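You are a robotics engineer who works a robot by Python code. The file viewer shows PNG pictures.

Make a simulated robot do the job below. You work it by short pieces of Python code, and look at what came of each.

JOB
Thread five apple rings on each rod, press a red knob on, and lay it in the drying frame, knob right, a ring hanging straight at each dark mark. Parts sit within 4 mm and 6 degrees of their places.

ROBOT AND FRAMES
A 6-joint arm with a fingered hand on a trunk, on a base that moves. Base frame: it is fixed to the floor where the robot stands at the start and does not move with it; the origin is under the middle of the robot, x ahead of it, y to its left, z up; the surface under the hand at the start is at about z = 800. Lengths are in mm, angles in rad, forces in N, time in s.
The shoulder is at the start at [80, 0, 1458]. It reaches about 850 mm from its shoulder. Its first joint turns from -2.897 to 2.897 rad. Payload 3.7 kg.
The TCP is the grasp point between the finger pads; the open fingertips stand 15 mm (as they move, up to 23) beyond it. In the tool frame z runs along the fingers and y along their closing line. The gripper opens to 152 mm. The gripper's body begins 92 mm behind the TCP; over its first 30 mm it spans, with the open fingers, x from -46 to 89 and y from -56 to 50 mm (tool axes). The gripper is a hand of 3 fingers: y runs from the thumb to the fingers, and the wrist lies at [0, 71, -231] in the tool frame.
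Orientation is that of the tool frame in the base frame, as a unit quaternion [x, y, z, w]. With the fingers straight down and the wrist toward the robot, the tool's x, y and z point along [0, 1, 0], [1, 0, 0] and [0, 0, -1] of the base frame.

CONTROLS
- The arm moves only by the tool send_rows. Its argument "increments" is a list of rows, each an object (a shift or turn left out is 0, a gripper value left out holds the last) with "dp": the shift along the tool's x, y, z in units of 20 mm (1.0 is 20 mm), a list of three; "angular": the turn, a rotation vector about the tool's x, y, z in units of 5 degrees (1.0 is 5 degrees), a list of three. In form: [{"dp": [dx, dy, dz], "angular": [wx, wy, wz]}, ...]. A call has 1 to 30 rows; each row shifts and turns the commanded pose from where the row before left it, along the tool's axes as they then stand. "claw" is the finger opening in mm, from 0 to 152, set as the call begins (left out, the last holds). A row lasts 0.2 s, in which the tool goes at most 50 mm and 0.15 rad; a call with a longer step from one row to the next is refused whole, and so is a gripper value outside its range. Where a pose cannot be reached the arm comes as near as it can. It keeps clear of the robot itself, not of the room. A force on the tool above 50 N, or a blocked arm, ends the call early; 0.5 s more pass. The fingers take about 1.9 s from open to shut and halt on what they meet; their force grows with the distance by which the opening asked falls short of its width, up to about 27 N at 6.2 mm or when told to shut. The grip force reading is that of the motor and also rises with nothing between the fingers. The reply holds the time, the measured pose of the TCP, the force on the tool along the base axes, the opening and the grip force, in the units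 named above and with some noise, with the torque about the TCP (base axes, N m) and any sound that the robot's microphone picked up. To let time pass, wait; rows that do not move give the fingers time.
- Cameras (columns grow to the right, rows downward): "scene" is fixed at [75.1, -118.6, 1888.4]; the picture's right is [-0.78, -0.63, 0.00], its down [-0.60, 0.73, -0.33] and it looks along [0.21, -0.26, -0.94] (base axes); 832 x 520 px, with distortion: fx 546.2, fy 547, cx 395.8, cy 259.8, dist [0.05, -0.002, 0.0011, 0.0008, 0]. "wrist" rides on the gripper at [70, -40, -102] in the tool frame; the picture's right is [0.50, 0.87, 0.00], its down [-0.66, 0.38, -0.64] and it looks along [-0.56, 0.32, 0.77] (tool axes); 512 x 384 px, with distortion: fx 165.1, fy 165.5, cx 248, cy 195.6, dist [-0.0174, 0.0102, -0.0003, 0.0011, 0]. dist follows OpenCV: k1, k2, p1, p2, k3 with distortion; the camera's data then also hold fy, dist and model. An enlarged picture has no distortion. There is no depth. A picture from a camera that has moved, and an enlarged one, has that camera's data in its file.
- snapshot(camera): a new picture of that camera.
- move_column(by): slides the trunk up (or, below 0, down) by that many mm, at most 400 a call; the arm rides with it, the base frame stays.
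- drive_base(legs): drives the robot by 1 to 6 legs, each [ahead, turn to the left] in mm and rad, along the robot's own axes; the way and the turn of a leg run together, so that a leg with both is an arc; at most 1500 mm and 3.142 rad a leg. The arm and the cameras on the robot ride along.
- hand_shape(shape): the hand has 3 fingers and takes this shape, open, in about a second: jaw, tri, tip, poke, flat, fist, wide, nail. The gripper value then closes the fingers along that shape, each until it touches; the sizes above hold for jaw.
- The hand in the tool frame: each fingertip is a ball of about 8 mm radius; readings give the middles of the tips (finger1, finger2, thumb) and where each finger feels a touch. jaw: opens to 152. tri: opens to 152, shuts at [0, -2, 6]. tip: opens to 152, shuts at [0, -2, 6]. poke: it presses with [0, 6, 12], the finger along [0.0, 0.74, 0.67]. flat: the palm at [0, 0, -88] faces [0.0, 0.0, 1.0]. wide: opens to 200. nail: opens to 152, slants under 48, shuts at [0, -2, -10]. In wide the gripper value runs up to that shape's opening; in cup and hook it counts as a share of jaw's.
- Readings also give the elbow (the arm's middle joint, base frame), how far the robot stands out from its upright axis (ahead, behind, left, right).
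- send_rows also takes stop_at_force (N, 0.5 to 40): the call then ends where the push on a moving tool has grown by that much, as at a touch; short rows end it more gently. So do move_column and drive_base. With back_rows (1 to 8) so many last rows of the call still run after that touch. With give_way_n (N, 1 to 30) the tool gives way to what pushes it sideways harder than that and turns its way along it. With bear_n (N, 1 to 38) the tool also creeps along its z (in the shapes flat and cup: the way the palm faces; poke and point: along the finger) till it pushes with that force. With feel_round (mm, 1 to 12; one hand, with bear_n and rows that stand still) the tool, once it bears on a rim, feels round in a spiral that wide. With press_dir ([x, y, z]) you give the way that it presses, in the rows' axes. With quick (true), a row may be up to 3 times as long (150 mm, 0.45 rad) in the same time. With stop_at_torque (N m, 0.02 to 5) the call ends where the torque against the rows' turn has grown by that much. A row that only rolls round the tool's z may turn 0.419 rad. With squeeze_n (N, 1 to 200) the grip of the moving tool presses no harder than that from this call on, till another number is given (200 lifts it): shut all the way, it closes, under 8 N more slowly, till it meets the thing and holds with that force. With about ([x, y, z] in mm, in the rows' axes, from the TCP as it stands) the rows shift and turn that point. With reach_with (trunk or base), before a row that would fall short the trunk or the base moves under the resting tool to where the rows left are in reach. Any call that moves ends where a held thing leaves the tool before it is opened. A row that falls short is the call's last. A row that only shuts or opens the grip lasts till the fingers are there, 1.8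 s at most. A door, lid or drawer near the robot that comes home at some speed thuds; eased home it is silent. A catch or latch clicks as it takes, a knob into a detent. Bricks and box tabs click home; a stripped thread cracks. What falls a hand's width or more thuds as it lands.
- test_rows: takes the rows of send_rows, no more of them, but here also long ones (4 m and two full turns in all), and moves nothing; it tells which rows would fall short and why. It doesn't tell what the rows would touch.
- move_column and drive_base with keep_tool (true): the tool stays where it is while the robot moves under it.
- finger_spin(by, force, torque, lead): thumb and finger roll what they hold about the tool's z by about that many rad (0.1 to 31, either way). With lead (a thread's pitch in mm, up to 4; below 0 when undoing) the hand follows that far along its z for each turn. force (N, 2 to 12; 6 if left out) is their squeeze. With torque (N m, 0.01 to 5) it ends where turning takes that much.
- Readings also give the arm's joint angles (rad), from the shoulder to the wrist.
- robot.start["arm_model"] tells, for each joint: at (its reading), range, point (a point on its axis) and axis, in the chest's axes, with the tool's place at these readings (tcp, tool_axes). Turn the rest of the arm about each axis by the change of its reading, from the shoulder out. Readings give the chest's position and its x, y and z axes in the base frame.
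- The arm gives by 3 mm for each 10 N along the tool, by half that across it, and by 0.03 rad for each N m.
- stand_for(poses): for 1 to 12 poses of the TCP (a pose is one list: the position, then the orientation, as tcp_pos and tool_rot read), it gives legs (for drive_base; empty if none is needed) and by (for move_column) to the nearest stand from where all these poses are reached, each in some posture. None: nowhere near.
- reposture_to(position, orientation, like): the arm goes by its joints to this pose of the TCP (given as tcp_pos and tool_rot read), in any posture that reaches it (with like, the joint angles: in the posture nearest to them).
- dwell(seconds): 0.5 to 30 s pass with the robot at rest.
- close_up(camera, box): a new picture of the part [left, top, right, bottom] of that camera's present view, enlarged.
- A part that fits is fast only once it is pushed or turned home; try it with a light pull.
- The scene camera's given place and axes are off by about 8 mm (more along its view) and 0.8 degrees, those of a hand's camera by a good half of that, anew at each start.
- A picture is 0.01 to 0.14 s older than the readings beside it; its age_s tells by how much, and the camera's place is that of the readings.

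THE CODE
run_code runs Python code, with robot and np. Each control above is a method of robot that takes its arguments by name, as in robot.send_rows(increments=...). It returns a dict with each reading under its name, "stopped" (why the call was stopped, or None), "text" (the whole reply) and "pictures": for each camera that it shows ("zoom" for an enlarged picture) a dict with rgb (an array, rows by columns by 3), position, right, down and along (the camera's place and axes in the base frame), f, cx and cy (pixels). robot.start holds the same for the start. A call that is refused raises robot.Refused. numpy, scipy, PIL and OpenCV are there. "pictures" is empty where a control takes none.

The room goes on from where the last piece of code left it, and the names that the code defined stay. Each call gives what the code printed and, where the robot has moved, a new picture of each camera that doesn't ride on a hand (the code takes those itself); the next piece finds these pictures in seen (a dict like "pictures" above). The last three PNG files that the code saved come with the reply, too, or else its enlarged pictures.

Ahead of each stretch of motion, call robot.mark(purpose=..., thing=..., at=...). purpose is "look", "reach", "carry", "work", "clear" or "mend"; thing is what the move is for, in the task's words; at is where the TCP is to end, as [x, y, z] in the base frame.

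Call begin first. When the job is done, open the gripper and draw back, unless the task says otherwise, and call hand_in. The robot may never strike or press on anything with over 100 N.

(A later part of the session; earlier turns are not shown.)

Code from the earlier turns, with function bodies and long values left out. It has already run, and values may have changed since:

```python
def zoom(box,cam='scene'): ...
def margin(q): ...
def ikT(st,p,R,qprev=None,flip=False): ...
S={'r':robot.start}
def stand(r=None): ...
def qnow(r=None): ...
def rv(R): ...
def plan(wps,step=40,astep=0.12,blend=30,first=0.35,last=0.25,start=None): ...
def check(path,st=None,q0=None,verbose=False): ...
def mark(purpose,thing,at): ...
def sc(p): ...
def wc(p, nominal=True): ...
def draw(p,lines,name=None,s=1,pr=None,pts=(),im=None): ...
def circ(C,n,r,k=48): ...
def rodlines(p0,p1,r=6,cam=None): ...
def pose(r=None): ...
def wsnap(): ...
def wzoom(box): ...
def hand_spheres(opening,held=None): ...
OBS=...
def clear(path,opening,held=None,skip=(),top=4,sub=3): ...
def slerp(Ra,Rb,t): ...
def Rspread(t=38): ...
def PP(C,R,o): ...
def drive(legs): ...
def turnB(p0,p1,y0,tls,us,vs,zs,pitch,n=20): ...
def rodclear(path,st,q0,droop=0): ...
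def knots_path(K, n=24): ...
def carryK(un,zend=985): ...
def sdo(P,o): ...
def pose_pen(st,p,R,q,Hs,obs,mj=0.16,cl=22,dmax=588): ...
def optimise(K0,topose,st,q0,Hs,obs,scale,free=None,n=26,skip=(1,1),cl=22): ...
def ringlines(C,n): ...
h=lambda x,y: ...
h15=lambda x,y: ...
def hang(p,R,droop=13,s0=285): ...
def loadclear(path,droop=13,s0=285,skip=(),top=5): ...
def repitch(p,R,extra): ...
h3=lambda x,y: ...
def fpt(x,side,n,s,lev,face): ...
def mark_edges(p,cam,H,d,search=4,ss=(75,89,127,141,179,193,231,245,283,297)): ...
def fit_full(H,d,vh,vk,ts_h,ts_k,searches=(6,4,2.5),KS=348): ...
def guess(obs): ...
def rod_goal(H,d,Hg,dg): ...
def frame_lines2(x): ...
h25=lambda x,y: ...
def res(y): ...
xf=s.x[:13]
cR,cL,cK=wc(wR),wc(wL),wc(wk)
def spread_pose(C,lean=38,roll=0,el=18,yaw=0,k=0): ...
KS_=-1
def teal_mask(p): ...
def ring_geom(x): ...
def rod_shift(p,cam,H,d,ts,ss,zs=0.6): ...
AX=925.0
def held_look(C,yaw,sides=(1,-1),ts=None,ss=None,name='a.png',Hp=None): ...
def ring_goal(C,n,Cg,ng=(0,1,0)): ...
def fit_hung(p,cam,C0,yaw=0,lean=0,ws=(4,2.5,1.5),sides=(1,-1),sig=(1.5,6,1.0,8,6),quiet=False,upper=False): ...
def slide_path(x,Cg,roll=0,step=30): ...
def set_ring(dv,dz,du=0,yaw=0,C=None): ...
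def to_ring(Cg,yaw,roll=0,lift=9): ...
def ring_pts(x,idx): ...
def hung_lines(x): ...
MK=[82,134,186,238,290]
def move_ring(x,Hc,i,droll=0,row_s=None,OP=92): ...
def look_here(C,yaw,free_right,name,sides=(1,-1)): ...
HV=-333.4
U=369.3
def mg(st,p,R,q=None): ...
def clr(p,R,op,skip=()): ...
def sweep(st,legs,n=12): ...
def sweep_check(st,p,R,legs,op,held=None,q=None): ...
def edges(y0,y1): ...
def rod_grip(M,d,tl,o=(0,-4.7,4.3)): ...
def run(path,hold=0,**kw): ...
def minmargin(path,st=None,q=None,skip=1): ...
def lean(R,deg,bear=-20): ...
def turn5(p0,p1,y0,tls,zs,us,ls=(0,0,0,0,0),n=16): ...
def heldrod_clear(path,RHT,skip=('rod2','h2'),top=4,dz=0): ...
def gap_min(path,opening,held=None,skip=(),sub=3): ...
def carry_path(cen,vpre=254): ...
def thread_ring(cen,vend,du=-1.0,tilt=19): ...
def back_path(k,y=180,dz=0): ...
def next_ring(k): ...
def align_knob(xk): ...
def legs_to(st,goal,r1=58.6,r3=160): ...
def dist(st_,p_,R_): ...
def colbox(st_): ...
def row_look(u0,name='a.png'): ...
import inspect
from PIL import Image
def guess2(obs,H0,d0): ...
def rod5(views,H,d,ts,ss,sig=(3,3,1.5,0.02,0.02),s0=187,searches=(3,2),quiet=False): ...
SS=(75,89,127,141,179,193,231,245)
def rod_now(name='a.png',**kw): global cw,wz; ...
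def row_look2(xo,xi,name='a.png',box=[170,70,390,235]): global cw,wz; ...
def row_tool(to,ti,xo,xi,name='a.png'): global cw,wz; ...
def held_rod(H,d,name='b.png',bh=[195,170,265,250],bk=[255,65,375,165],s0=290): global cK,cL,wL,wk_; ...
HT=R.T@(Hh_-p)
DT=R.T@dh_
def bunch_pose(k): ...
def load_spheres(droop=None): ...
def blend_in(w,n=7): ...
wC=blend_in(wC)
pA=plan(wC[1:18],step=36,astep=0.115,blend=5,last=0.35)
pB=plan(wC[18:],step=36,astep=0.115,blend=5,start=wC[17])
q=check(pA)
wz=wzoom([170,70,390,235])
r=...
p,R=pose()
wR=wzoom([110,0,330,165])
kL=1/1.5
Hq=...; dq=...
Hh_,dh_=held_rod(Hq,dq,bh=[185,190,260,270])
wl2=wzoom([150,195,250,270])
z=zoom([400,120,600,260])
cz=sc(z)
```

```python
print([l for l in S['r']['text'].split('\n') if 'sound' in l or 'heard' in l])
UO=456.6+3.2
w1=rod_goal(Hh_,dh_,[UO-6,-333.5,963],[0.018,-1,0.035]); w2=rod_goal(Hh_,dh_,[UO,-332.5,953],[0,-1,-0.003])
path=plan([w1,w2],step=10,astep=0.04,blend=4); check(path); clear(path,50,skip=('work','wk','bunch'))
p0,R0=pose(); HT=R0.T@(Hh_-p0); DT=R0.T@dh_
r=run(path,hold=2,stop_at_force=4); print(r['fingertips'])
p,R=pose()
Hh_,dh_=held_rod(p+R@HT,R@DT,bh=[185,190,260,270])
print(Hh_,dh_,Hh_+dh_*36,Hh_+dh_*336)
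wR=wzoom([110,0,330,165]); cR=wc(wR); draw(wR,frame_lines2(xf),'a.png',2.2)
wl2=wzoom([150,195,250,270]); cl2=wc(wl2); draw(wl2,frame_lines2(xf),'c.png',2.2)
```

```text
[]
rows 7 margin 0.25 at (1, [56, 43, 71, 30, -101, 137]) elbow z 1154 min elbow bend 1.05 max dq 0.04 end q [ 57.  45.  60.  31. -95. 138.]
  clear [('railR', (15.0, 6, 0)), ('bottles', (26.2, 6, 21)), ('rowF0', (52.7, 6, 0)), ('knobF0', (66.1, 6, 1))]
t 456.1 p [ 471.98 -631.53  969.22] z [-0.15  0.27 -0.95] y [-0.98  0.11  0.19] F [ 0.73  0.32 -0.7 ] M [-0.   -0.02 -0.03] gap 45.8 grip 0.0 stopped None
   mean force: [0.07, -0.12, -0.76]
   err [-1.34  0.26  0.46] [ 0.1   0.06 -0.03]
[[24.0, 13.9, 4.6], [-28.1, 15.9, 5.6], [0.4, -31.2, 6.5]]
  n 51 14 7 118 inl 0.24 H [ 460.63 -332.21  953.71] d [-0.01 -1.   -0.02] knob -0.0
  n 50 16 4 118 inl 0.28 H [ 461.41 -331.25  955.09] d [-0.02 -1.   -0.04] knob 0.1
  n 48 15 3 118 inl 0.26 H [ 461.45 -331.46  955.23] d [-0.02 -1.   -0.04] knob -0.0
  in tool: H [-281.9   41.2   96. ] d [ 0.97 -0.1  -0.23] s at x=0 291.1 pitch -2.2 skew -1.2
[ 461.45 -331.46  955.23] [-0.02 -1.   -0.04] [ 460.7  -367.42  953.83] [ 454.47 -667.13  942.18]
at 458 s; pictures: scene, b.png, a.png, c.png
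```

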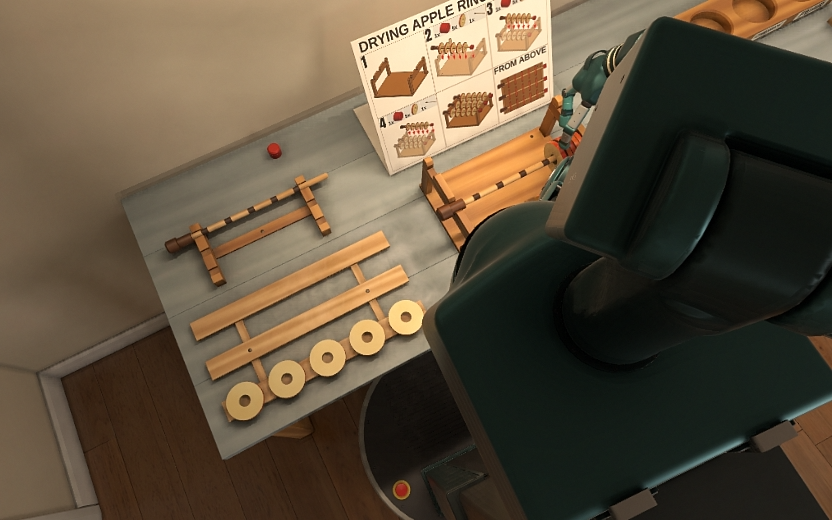

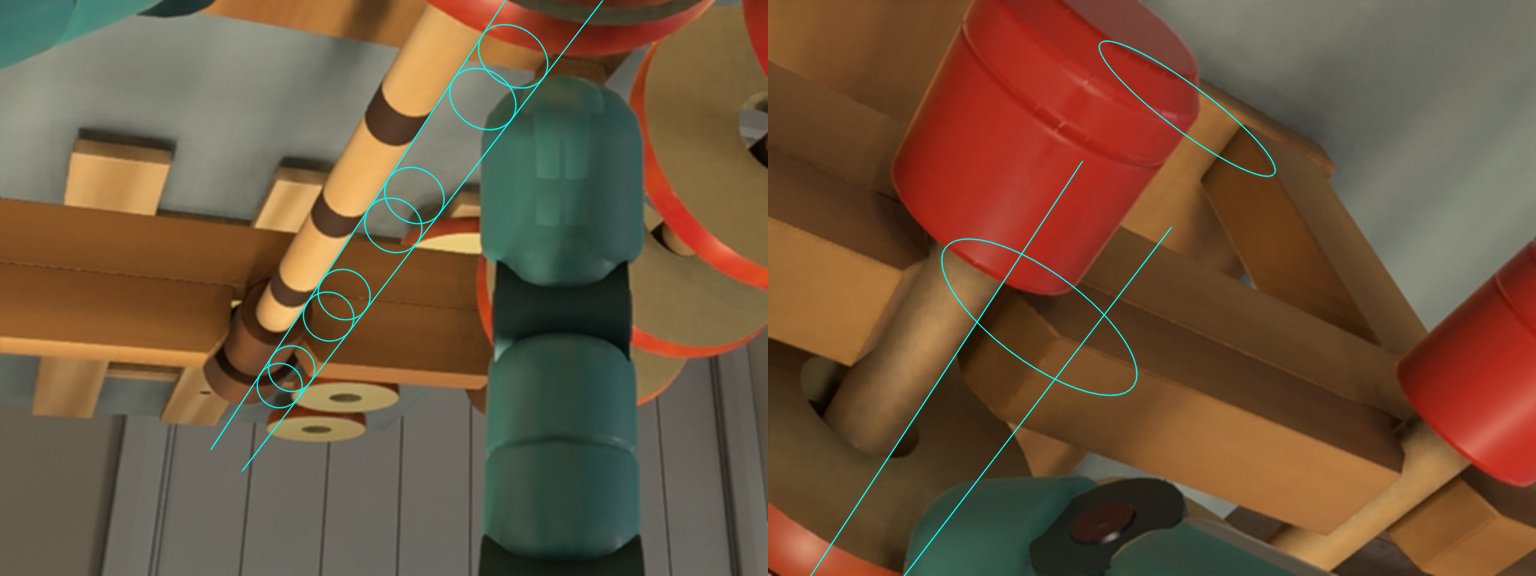

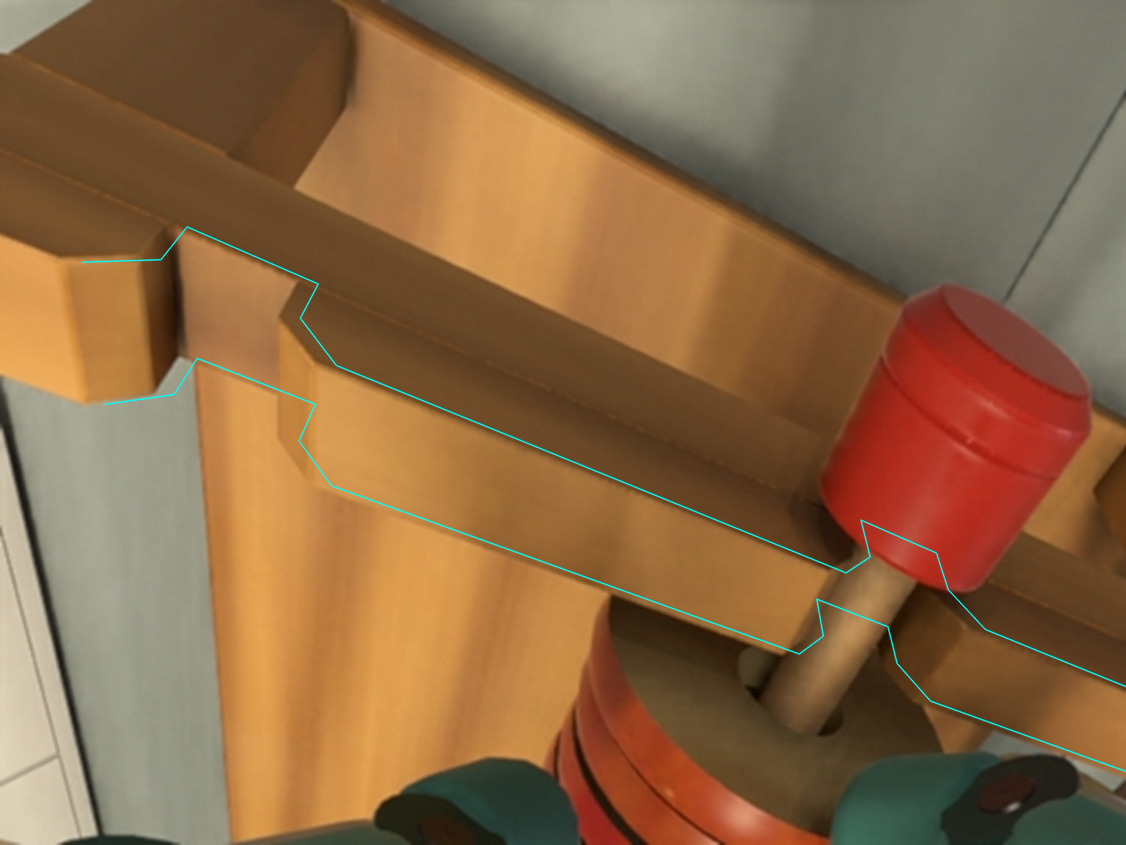

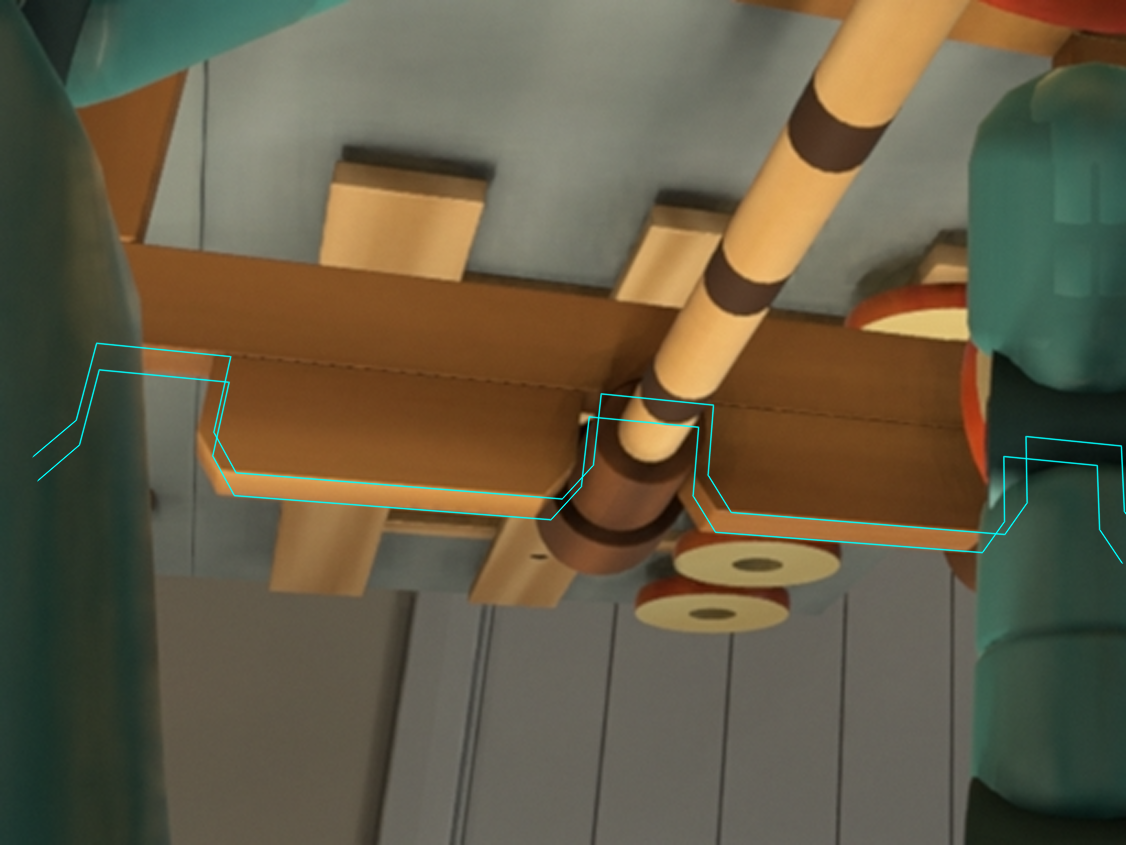

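```python
print(S['r']['text'])
Hq,dq=guess2([(cL,np.array([288,295])*kL,82),(cL,np.array([335,220])*kL,134),(cL,np.array([392,118])*kL,186),(cK,np.array([985-768,232])*kL,349)],[459,-333,926],[0,-1,0])
Hh_,dh_=held_rod(Hq,dq,bh=[185,170,260,260],bk=[245,45,365,150])
print(Hh_,dh_,Hh_+dh_*36,Hh_+dh_*336)
z=zoom([400,120,600,260]); cz=sc(z)
Hs_=rod_shift(z,cz,[456.6,-333.5,925.3],np.array([0,-1.,0]),np.r_[60:72:3,92:124:3,144:176:3,196:228:3],SS,zs=0.3)
draw(z,frame_lines2(xf)+rodlines(Hs_,Hs_+[0,-364,0],6,cz)+[circ(Hs_,[0,1,0],14)],'c.png',1.6)
wz=wzoom([170,60,350,195]); cw=wc(wz); Image.fromarray(wz['rgb']).resize((1280,960),Image.LANCZOS).save('a.png')
```

```text
clock: 456.1
tcp_pos: [182.2, -767.1, 969.3]
tool_rot: [-0.485, 0.86, 0.143, 0.063]
ft_force: [0.8, 0.0, -0.7]
mean force: [0.07, -0.12, -0.76]
wrist_torque: [-0.01, -0.02, -0.03]
finger_gap: 45.8
grasp_force: 0.0
shape: jaw
fingertips: [[24.0, 13.9, 4.6], [-28.1, 15.9, 5.6], [0.4, -31.2, 6.5]]
joint angles: [0.993, 0.787, 0.0, 1.056, 0.541, -1.67, 2.414]
elbow: [101.5, -542.4, 1167.3]
joints allow a turn about the tool's z of: [0.524, -0.698]
trunk travel left (down, up): [-743.0, 97.0]
robot x, y, heading: [1.2, -239.4, -0.473]
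stands out: [479.0, 268.0, 304.0, 513.0]
chest position: [3.2, -240.7, 1381.5]
chest axes: [[0.8912, -0.4535, 0.0], [0.4535, 0.8912, 0.0001], [-0.0001, -0.0001, 1.0]]
  guess [ 461.59 -330.01  930.62   -0.01   -0.02] [-0.4 -0.3 -1.  -0.6  1.7  1.  -0.3 -0.2]
  n 60 20 2 113 inl 0.63 H [ 457.87 -328.45  922.2 ] d [ 0.   -1.    0.01] knob 2.0
  n 59 20 30 113 inl 0.7 H [ 459.01 -330.71  924.63] d [-0. -1. -0.] knob -0.3
  n 57 20 30 113 inl 0.71 H [ 458.99 -330.6   924.58] d [-0. -1. -0.] knob -0.2
  in tool: H [-274.7   38.   125.7] d [ 0.96 -0.11 -0.27] s at x=0 287.1 pitch -0.1 skew -0.1
[ 458.99 -330.6   924.58] [-0. -1. -0.] [ 458.94 -366.6   924.53] [ 458.59 -666.6   924.1 ]
  rod end [ 457.4 -333.1  925.4] n 74 40 inl 0.91
at 458 s; pictures: b.png, c.png, a.png
```

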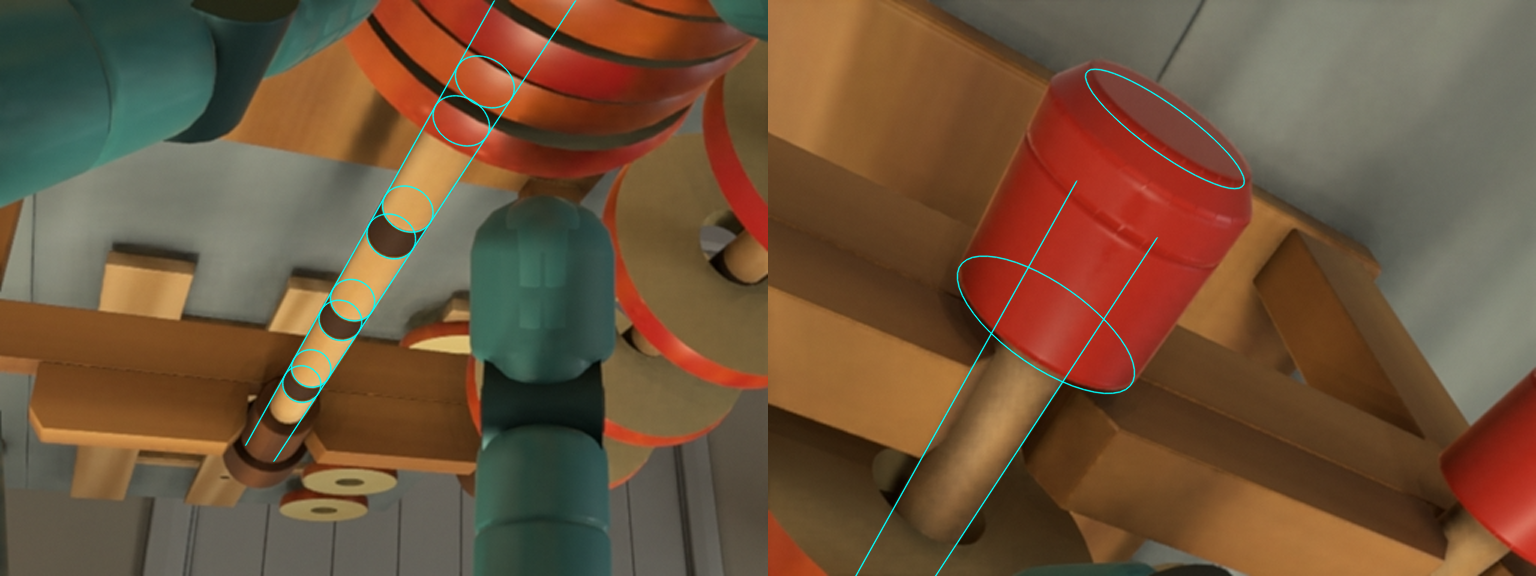

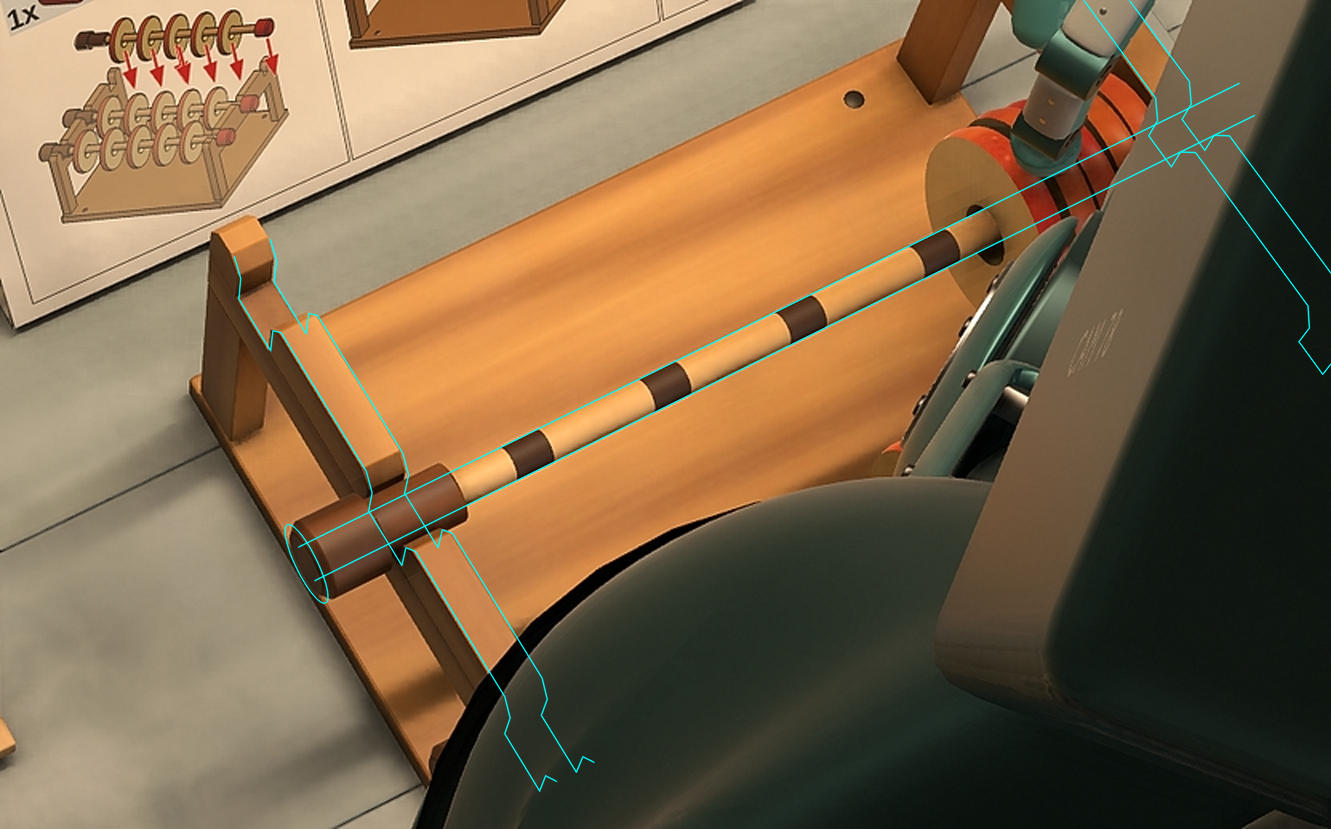

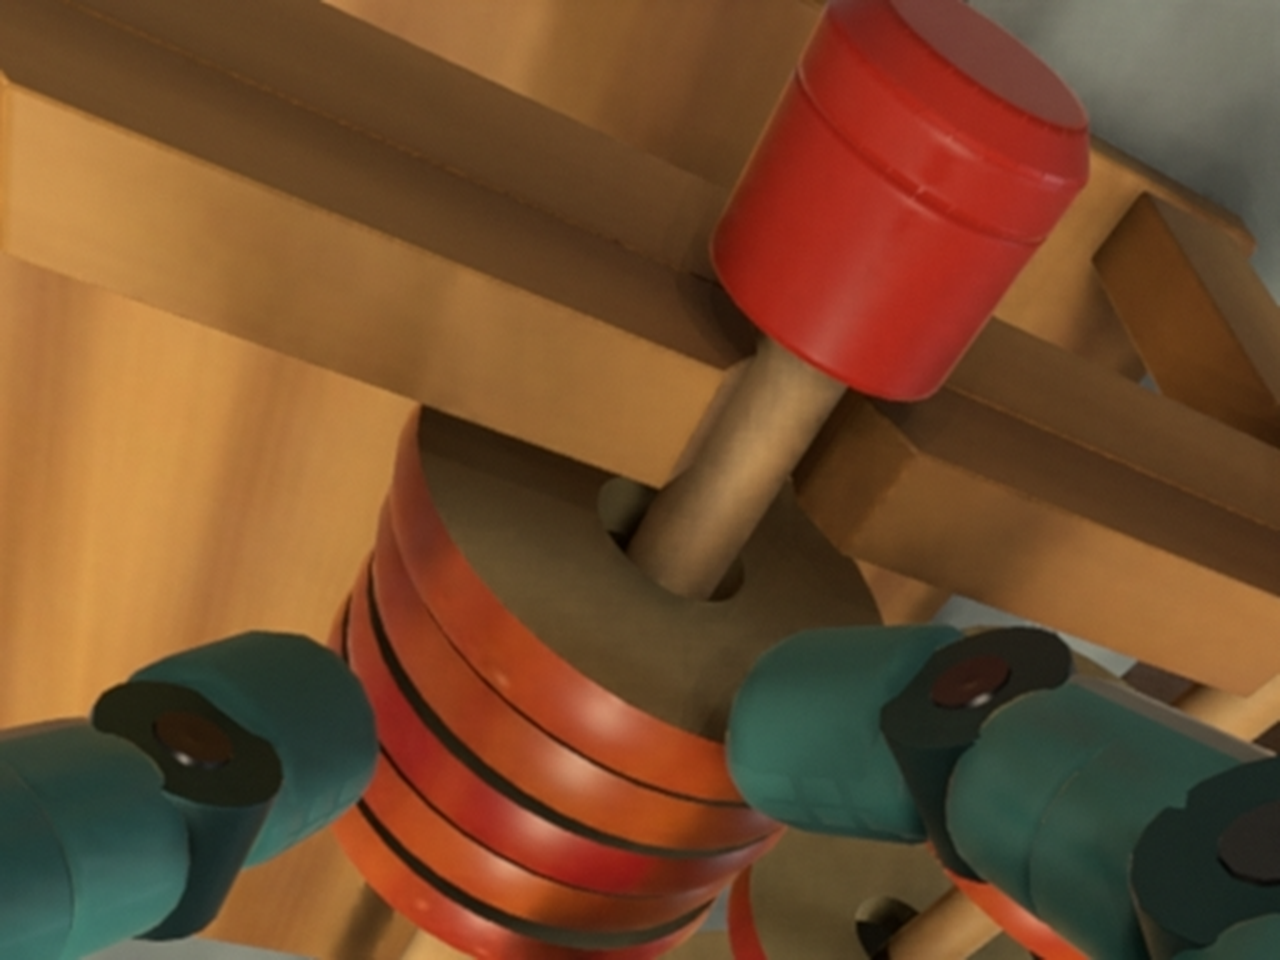

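```python
print(U,HV,AX,KS_)
xs1=fit_hung(z,cz,[457.4,-603,920],sig=(2,8,1,8,6),ws=(6,4,2,1.5),sides=(1,))
xo5=fit_hung(wz,cw,[458.8,-645,919.5],sig=(2,6,1,8,6),ws=(6,4,2,1.5),sides=(-1,))
xi5=fit_hung(wz,cw,[458.8,-601,919.5],sig=(2,4,1,8,6),ws=(3,2,1.5),sides=(1,),upper=True)
draw(z,hung_lines(xs1),'c.png',1.6); draw(wz,hung_lines(xo5)+hung_lines(xi5),'a.png',2.5)
```

```text
369.3 -333.4 925.0 -1
  ring [ 456.9 -598.2  919.9] yaw 1.2 lean 0.1 n 54 inl 0.98
  ring [ 462.4 -644.9  919.7] yaw 6.4 lean -3.3 n 46 inl 0.71
  ring [ 460.6 -603.   919.2] yaw 0.8 lean -14.3 n 11 inl 0.88
at 458 s; pictures: c.png, a.png
```

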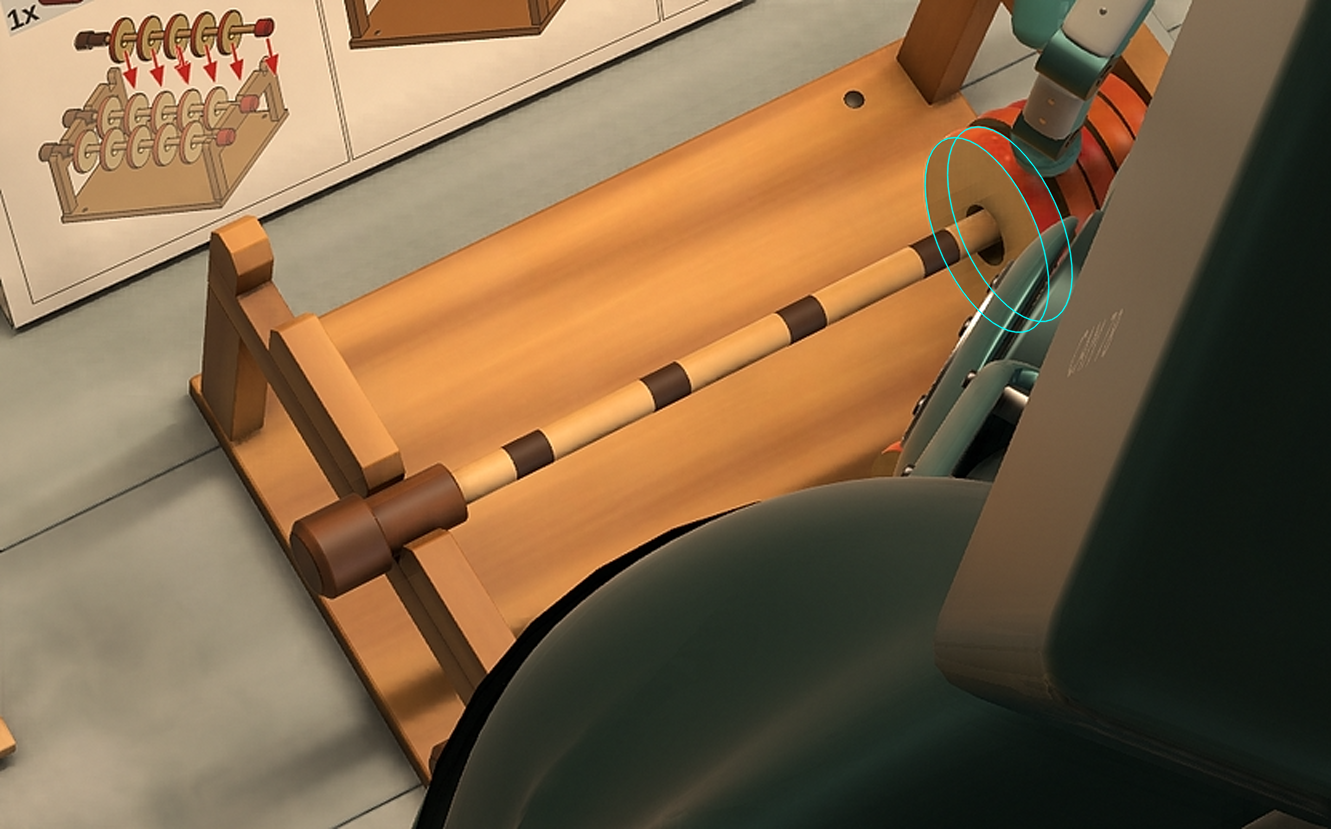

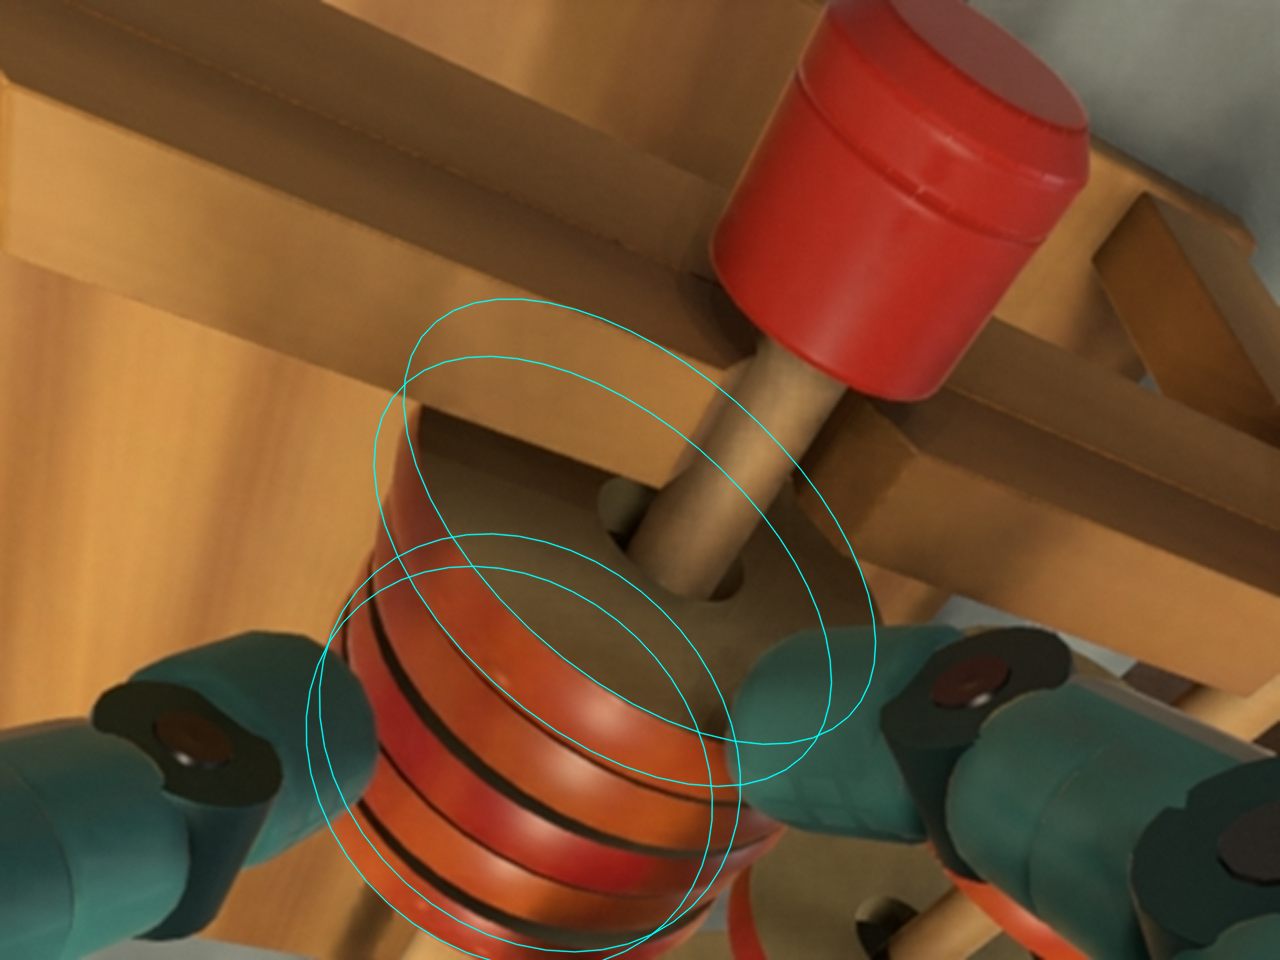

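```python
U,HV,AX=457.3,-332.0,925.0
for k in ('work','wk','bunch'): OBS.pop(k,None)
OBS['rodF1']=('c',[U,HV,AX],[U,HV-372,AX],6); OBS['hF1']=('c',[U,HV,AX],[U,HV-54,AX],14); OBS['knobF1']=('c',[U,HV-349,AX],[U,HV-373,AX],14)
OBS['rowF1']=('c',[U,-593,920],[U,-649,920],35)
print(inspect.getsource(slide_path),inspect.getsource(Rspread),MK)
st=stand(); Cg=np.array([U,-598.0,920])
for roll in (0,10,15):
    for v_ in (-598,-622,-414):
        g=spread_pose([U,v_,920],roll=roll,k=-1); Hs=hand_spheres(92); P=g[0]+Hs[:,:3]@g[1].T
        q=ikT(st,*g,qnow())
        print(roll,v_,g[0].round(),np.degrees(q).round(),margin(q).round(2),sorted([(round(float((sdo(P,o)-Hs[:,3]).min())),n,int(np.argmin(sdo(P,o)-Hs[:,3]))) for n,o in OBS.items()])[:4])
```

```text
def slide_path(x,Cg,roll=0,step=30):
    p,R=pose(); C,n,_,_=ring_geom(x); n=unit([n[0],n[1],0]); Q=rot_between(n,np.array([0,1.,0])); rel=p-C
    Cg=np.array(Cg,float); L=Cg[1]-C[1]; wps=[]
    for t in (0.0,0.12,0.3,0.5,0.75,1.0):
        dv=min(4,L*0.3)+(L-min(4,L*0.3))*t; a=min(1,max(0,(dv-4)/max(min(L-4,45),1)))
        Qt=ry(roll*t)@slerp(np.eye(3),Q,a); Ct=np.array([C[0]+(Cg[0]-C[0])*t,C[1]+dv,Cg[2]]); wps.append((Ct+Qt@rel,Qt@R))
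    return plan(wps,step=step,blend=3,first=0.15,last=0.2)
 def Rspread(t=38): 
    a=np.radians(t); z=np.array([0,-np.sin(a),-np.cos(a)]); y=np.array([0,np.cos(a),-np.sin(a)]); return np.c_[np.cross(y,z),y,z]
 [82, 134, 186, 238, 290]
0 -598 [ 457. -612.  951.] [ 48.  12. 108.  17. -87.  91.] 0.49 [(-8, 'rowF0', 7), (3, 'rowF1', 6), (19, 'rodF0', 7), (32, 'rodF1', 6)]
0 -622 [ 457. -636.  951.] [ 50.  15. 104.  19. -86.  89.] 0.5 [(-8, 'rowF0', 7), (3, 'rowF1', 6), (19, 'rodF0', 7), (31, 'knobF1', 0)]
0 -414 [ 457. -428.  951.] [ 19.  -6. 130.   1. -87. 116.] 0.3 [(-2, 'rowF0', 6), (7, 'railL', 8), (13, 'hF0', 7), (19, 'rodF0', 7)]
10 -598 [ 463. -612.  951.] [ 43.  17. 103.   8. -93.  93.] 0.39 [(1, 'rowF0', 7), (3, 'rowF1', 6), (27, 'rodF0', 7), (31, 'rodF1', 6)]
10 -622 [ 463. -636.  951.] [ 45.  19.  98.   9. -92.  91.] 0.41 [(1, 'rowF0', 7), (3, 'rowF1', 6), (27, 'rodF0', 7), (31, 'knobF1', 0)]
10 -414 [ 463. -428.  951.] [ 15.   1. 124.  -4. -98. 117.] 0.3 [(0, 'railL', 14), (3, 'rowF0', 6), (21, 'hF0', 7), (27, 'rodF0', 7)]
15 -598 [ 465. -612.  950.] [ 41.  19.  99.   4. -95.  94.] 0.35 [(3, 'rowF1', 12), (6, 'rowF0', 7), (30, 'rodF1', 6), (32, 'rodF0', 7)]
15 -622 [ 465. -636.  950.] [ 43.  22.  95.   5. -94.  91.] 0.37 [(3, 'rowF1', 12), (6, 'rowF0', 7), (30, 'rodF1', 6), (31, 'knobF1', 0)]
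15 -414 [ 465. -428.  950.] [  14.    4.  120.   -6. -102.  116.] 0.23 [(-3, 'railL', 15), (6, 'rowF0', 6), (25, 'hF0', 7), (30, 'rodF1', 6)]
at 458 s; pictures: none, as the robot has not moved
```

```python
OBS.pop('rowF0',None)
for i,s_ in enumerate((81,135.7,185.6,237.4,290.3)): OBS[f'r0_{i}']=('c',[369,-333.4-s_+4.5,920],[369,-333.4-s_-4.5,920],35)
def near(g,op,skip=('rowF1',),top=3):
    Hs=hand_spheres(op); P=g[0]+Hs[:,:3]@g[1].T
    return sorted([(round(float((sdo(P,o)-Hs[:,3]).min())),n,int(np.argmin(sdo(P,o)-Hs[:,3]))) for n,o in OBS.items() if n not in skip])[:top]
for roll in (4,7,10,13):
    g=spread_pose([U,-414,923],roll=roll,k=-1); g2=spread_pose([U,-414,920],roll=roll,k=-1); print(roll,'mark1',near(g,72),near(g2,87))
for roll in (8,10,13):
    print(roll,'slide',min(near(spread_pose([U,v_,922],roll=roll,k=-1),72)[0] for v_ in range(-640,-450,4)),'open',min(near(spread_pose([U,v_,920],roll=roll,k=-1),88)[0] for v_ in range(-640,-450,4)))
```

```text
4 mark1 [(7, 'r0_0', 7), (9, 'railL', 14), (24, 'rodF1', 6)] [(2, 'r0_0', 6), (4, 'railL', 14), (18, 'hF0', 7)]
7 mark1 [(7, 'railL', 14), (9, 'r0_0', 7), (24, 'rodF1', 6)] [(2, 'railL', 14), (4, 'r0_0', 6), (20, 'hF0', 7)]
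10 mark1 [(5, 'railL', 14), (12, 'r0_0', 7), (24, 'rodF1', 6)] [(1, 'railL', 14), (5, 'r0_0', 6), (23, 'hF0', 7)]
13 mark1 [(3, 'railL', 14), (14, 'r0_0', 7), (24, 'rodF1', 6)] [(0, 'railL', 15), (7, 'r0_0', 6), (25, 'hF0', 7)]
8 slide (7, 'r0_1', 7) open (0, 'r0_1', 7)
10 slide (9, 'r0_1', 7) open (2, 'r0_1', 7)
13 slide (12, 'r0_1', 7) open (5, 'r0_1', 7)
at 458 s; pictures: none, as the robot has not moved
```

```python
ROLL=12; p,R=pose(); Cg=np.array([U,-597.5,920]); g=spread_pose(Cg,roll=ROLL,yaw=-1.2,k=-1)
gh=(g[0]+[0,4,26],g[1])
path=plan([(p+[0,2,20],slerp(R,g[1],0.15)),(gh[0]+[0,-4,8],slerp(R,g[1],0.8)),gh,g],step=25,astep=0.13,blend=10); check(path); clear(path[:2],50); clear(path[1:],88,top=6)
print([np.round(x[0]) for x in path], np.degrees(np.linalg.norm(rv(R.T@g[1]))))
```

```text
rows 12 margin 0.18 at (6, [47, 32, 91, 16, -105, 117]) elbow z 1067 min elbow bend 1.04 max dq 0.11 end q [ 42.  18. 101.   6. -94.  95.]
  clear [('rowF1', (-1.3, 0, 0)), ('railR', (15.2, 0, 0)), ('rodF1', (19.7, 0, 0)), ('knobF1', (23.7, 0, 0))]
  clear [('rowF1', (1.7, 10, 6)), ('r0_3', (4.9, 10, 7)), ('railR', (18.5, 0, 0)), ('r0_4', (20.2, 10, 6)), ('knobF1', (21.0, 0, 0)), ('rodF1', (27.3, 0, 0))]
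[array([ 472., -632.,  969.]), array([ 472., -631.,  975.]), array([ 472., -630.,  985.]), array([ 471., -627.,  989.]), array([ 469., -624.,  988.]), array([ 468., -621.,  987.]), array([ 466., -618.,  986.]), array([ 465., -615.,  985.]), array([ 464., -612.,  984.]), array([ 464., -609.,  980.]), array([ 464., -609.,  970.]), array([ 464., -611.,  957.]), array([ 464., -612.,  951.])] 63.78717714550053
at 458 s; pictures: none, as the robot has not moved
```

```python
mark('reach','innermost apple ring of the row',g[0])
r=run(path,hold=2,claw=88.)
Hc,x=look_here(Cg,1.2,0,'a.png',sides=(1,))
wR=wzoom([120,20,400,230]); cR=wc(wR); draw(wR,frame_lines2(xf),'b.png',2.5)
```

```text
t 461.2 p [ 463.2  -611.55  950.65] z [-0.18 -0.61 -0.77] y [-0.79 -0.38  0.48] F [ 0.42  0.29 -0.4 ] M [ 0.04 -0.    0.01] gap 87.6 grip 0.1 stopped None
   mean force: [-0.41, -0.12, 0.19]
   err [-0.88  0.37  0.21] [-0.   -0.01 -0.11]
  rod end [ 458.8 -331.6  925. ] n 19 10 inl 0.84
  ring [ 458.5 -596.6  919.9] yaw 1.4 lean 0.3 n 67 inl 0.97
  -> s 265.0
at 461 s; pictures: scene, a.png, b.png
```

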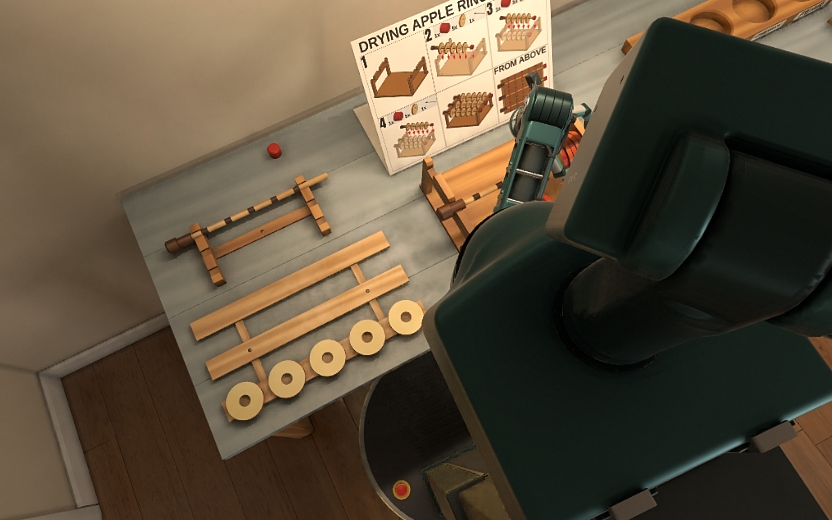

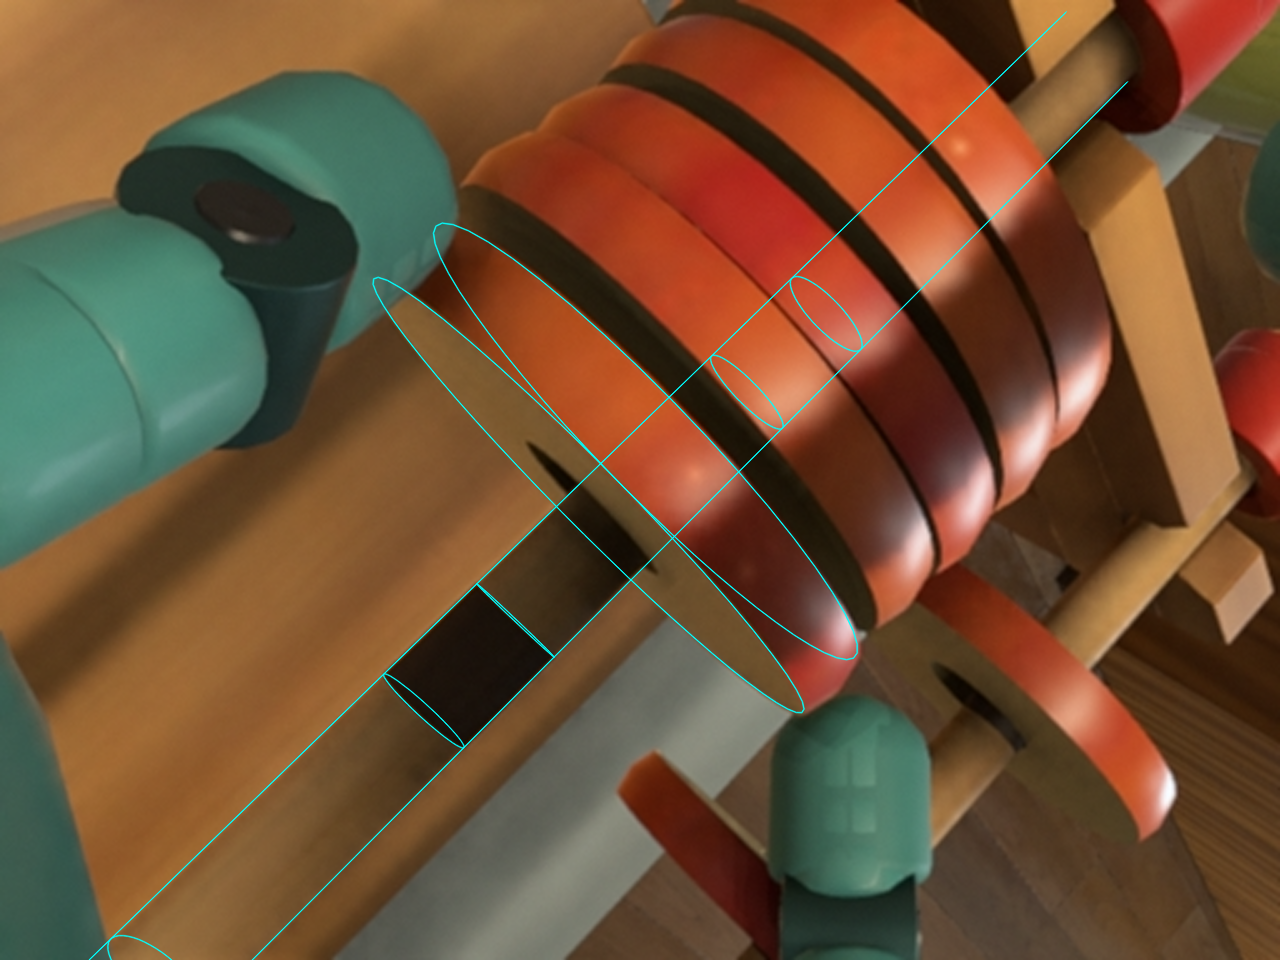

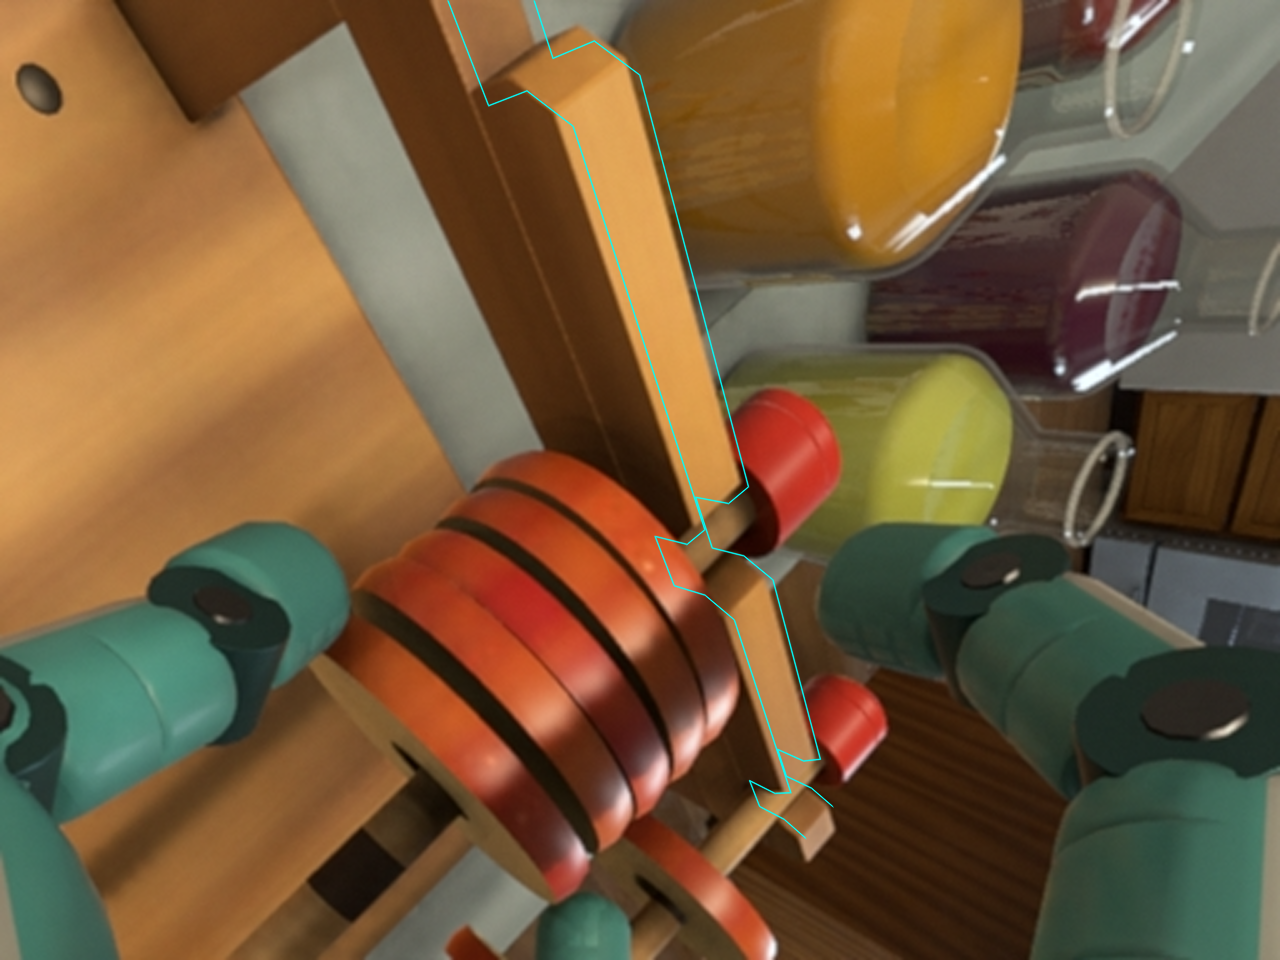

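```python
U,HV=458.3,-331.6
Hc,x=move_ring(x,Hc,0,droll=-6,row_s=272,OP=86)
```

```text
t 462.3 p [ 463.09 -611.5   950.79] z [-0.18 -0.61 -0.77] y [-0.79 -0.38  0.48] F [1.04 0.12 1.1 ] M [-0.02 -0.02  0.02] gap 71.9 grip 4.3 stopped None
   mean force: [0.16, -0.19, 0.23] | touch: [-, [-36.3, 16.0, 6.4], [-3.0, -41.4, 6.5]]
   tips [[35.0, 20.5, 4.4], [-38.1, 21.6, 6.2], [-0.1, -45.1, 6.6]]
  rod end [ 458.6 -331.6  925. ] n 17 10 inl 0.87
  ring [ 458.1 -597.7  920. ] yaw 1.5 lean -0.7 n 54 inl 0.97
  -> s 266.1
rows 10 margin 0.33 at (5, [32, 7, 117, 4, -96, 103]) elbow z 1039 min elbow bend 1.76 max dq 0.08 end q [ 16.  -2. 127.  -2. -95. 116.]
t 465.0 p [ 460.31 -427.4   954.92] z [-0.08 -0.62 -0.78] y [-0.83 -0.4   0.39] F [-0.57  0.3   2.2 ] M [ 0.04  0.03 -0.01] gap 67.6 grip 0.8 stopped None
   mean force: [0.28, -0.56, 2.15] | touch: [-, [-35.0, 15.2, 8.4], [-2.0, -39.5, 7.0]]
   err [-0.37  0.46 -0.19] [-0.03 -0.08  0.27]
  rod end [ 457.6 -332.6  925. ] n 51 10 inl 0.83
  ring [ 460.5 -414.4  923.5] yaw -0.8 lean -0.3 n 68 inl 0.93
  -> s 81.8
t 465.5 p [ 460.21 -427.33  951.57] z [-0.08 -0.62 -0.78] y [-0.83 -0.4   0.4 ] F [ 0.61 -1.15  4.4 ] M [ 0.06 -0.01  0.01] gap 68.6 grip 0.1 stopped None
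   touch: [-, [-35.8, 15.8, 8.6], [-3.5, -40.2, 7.1]]
   err [-0.28  0.58  1.08] [ 0.02  0.04 -0.03]
  rod end [ 458.  -332.4  925. ] n 51 10 inl 0.81
  ring [ 458.9 -414.9  921. ] yaw -0.4 lean -0.2 n 69 inl 0.93
  -> s 82.5
t 466.7 p [ 460.02 -427.4   951.23] z [-0.08 -0.62 -0.78] y [-0.83 -0.4   0.4 ] F [-0.07 -0.35  0.9 ] M [ 0.02 -0.   -0.02] gap 85.9 grip 0.0 stopped None
   mean force: [0.17, -0.11, 1.76]
   tips [[44.2, 25.1, 5.5], [-45.1, 26.1, 6.7], [0.2, -52.1, 6.0]]
  rod end [ 457.4 -333.1  925. ] n 49 10 inl 0.84
  ring [ 458.2 -414.9  921.5] yaw -0.5 lean -0.2 n 91 inl 0.92
  -> s 81.8
at 467 s; pictures: scene, a.png, b.png, c.png
```

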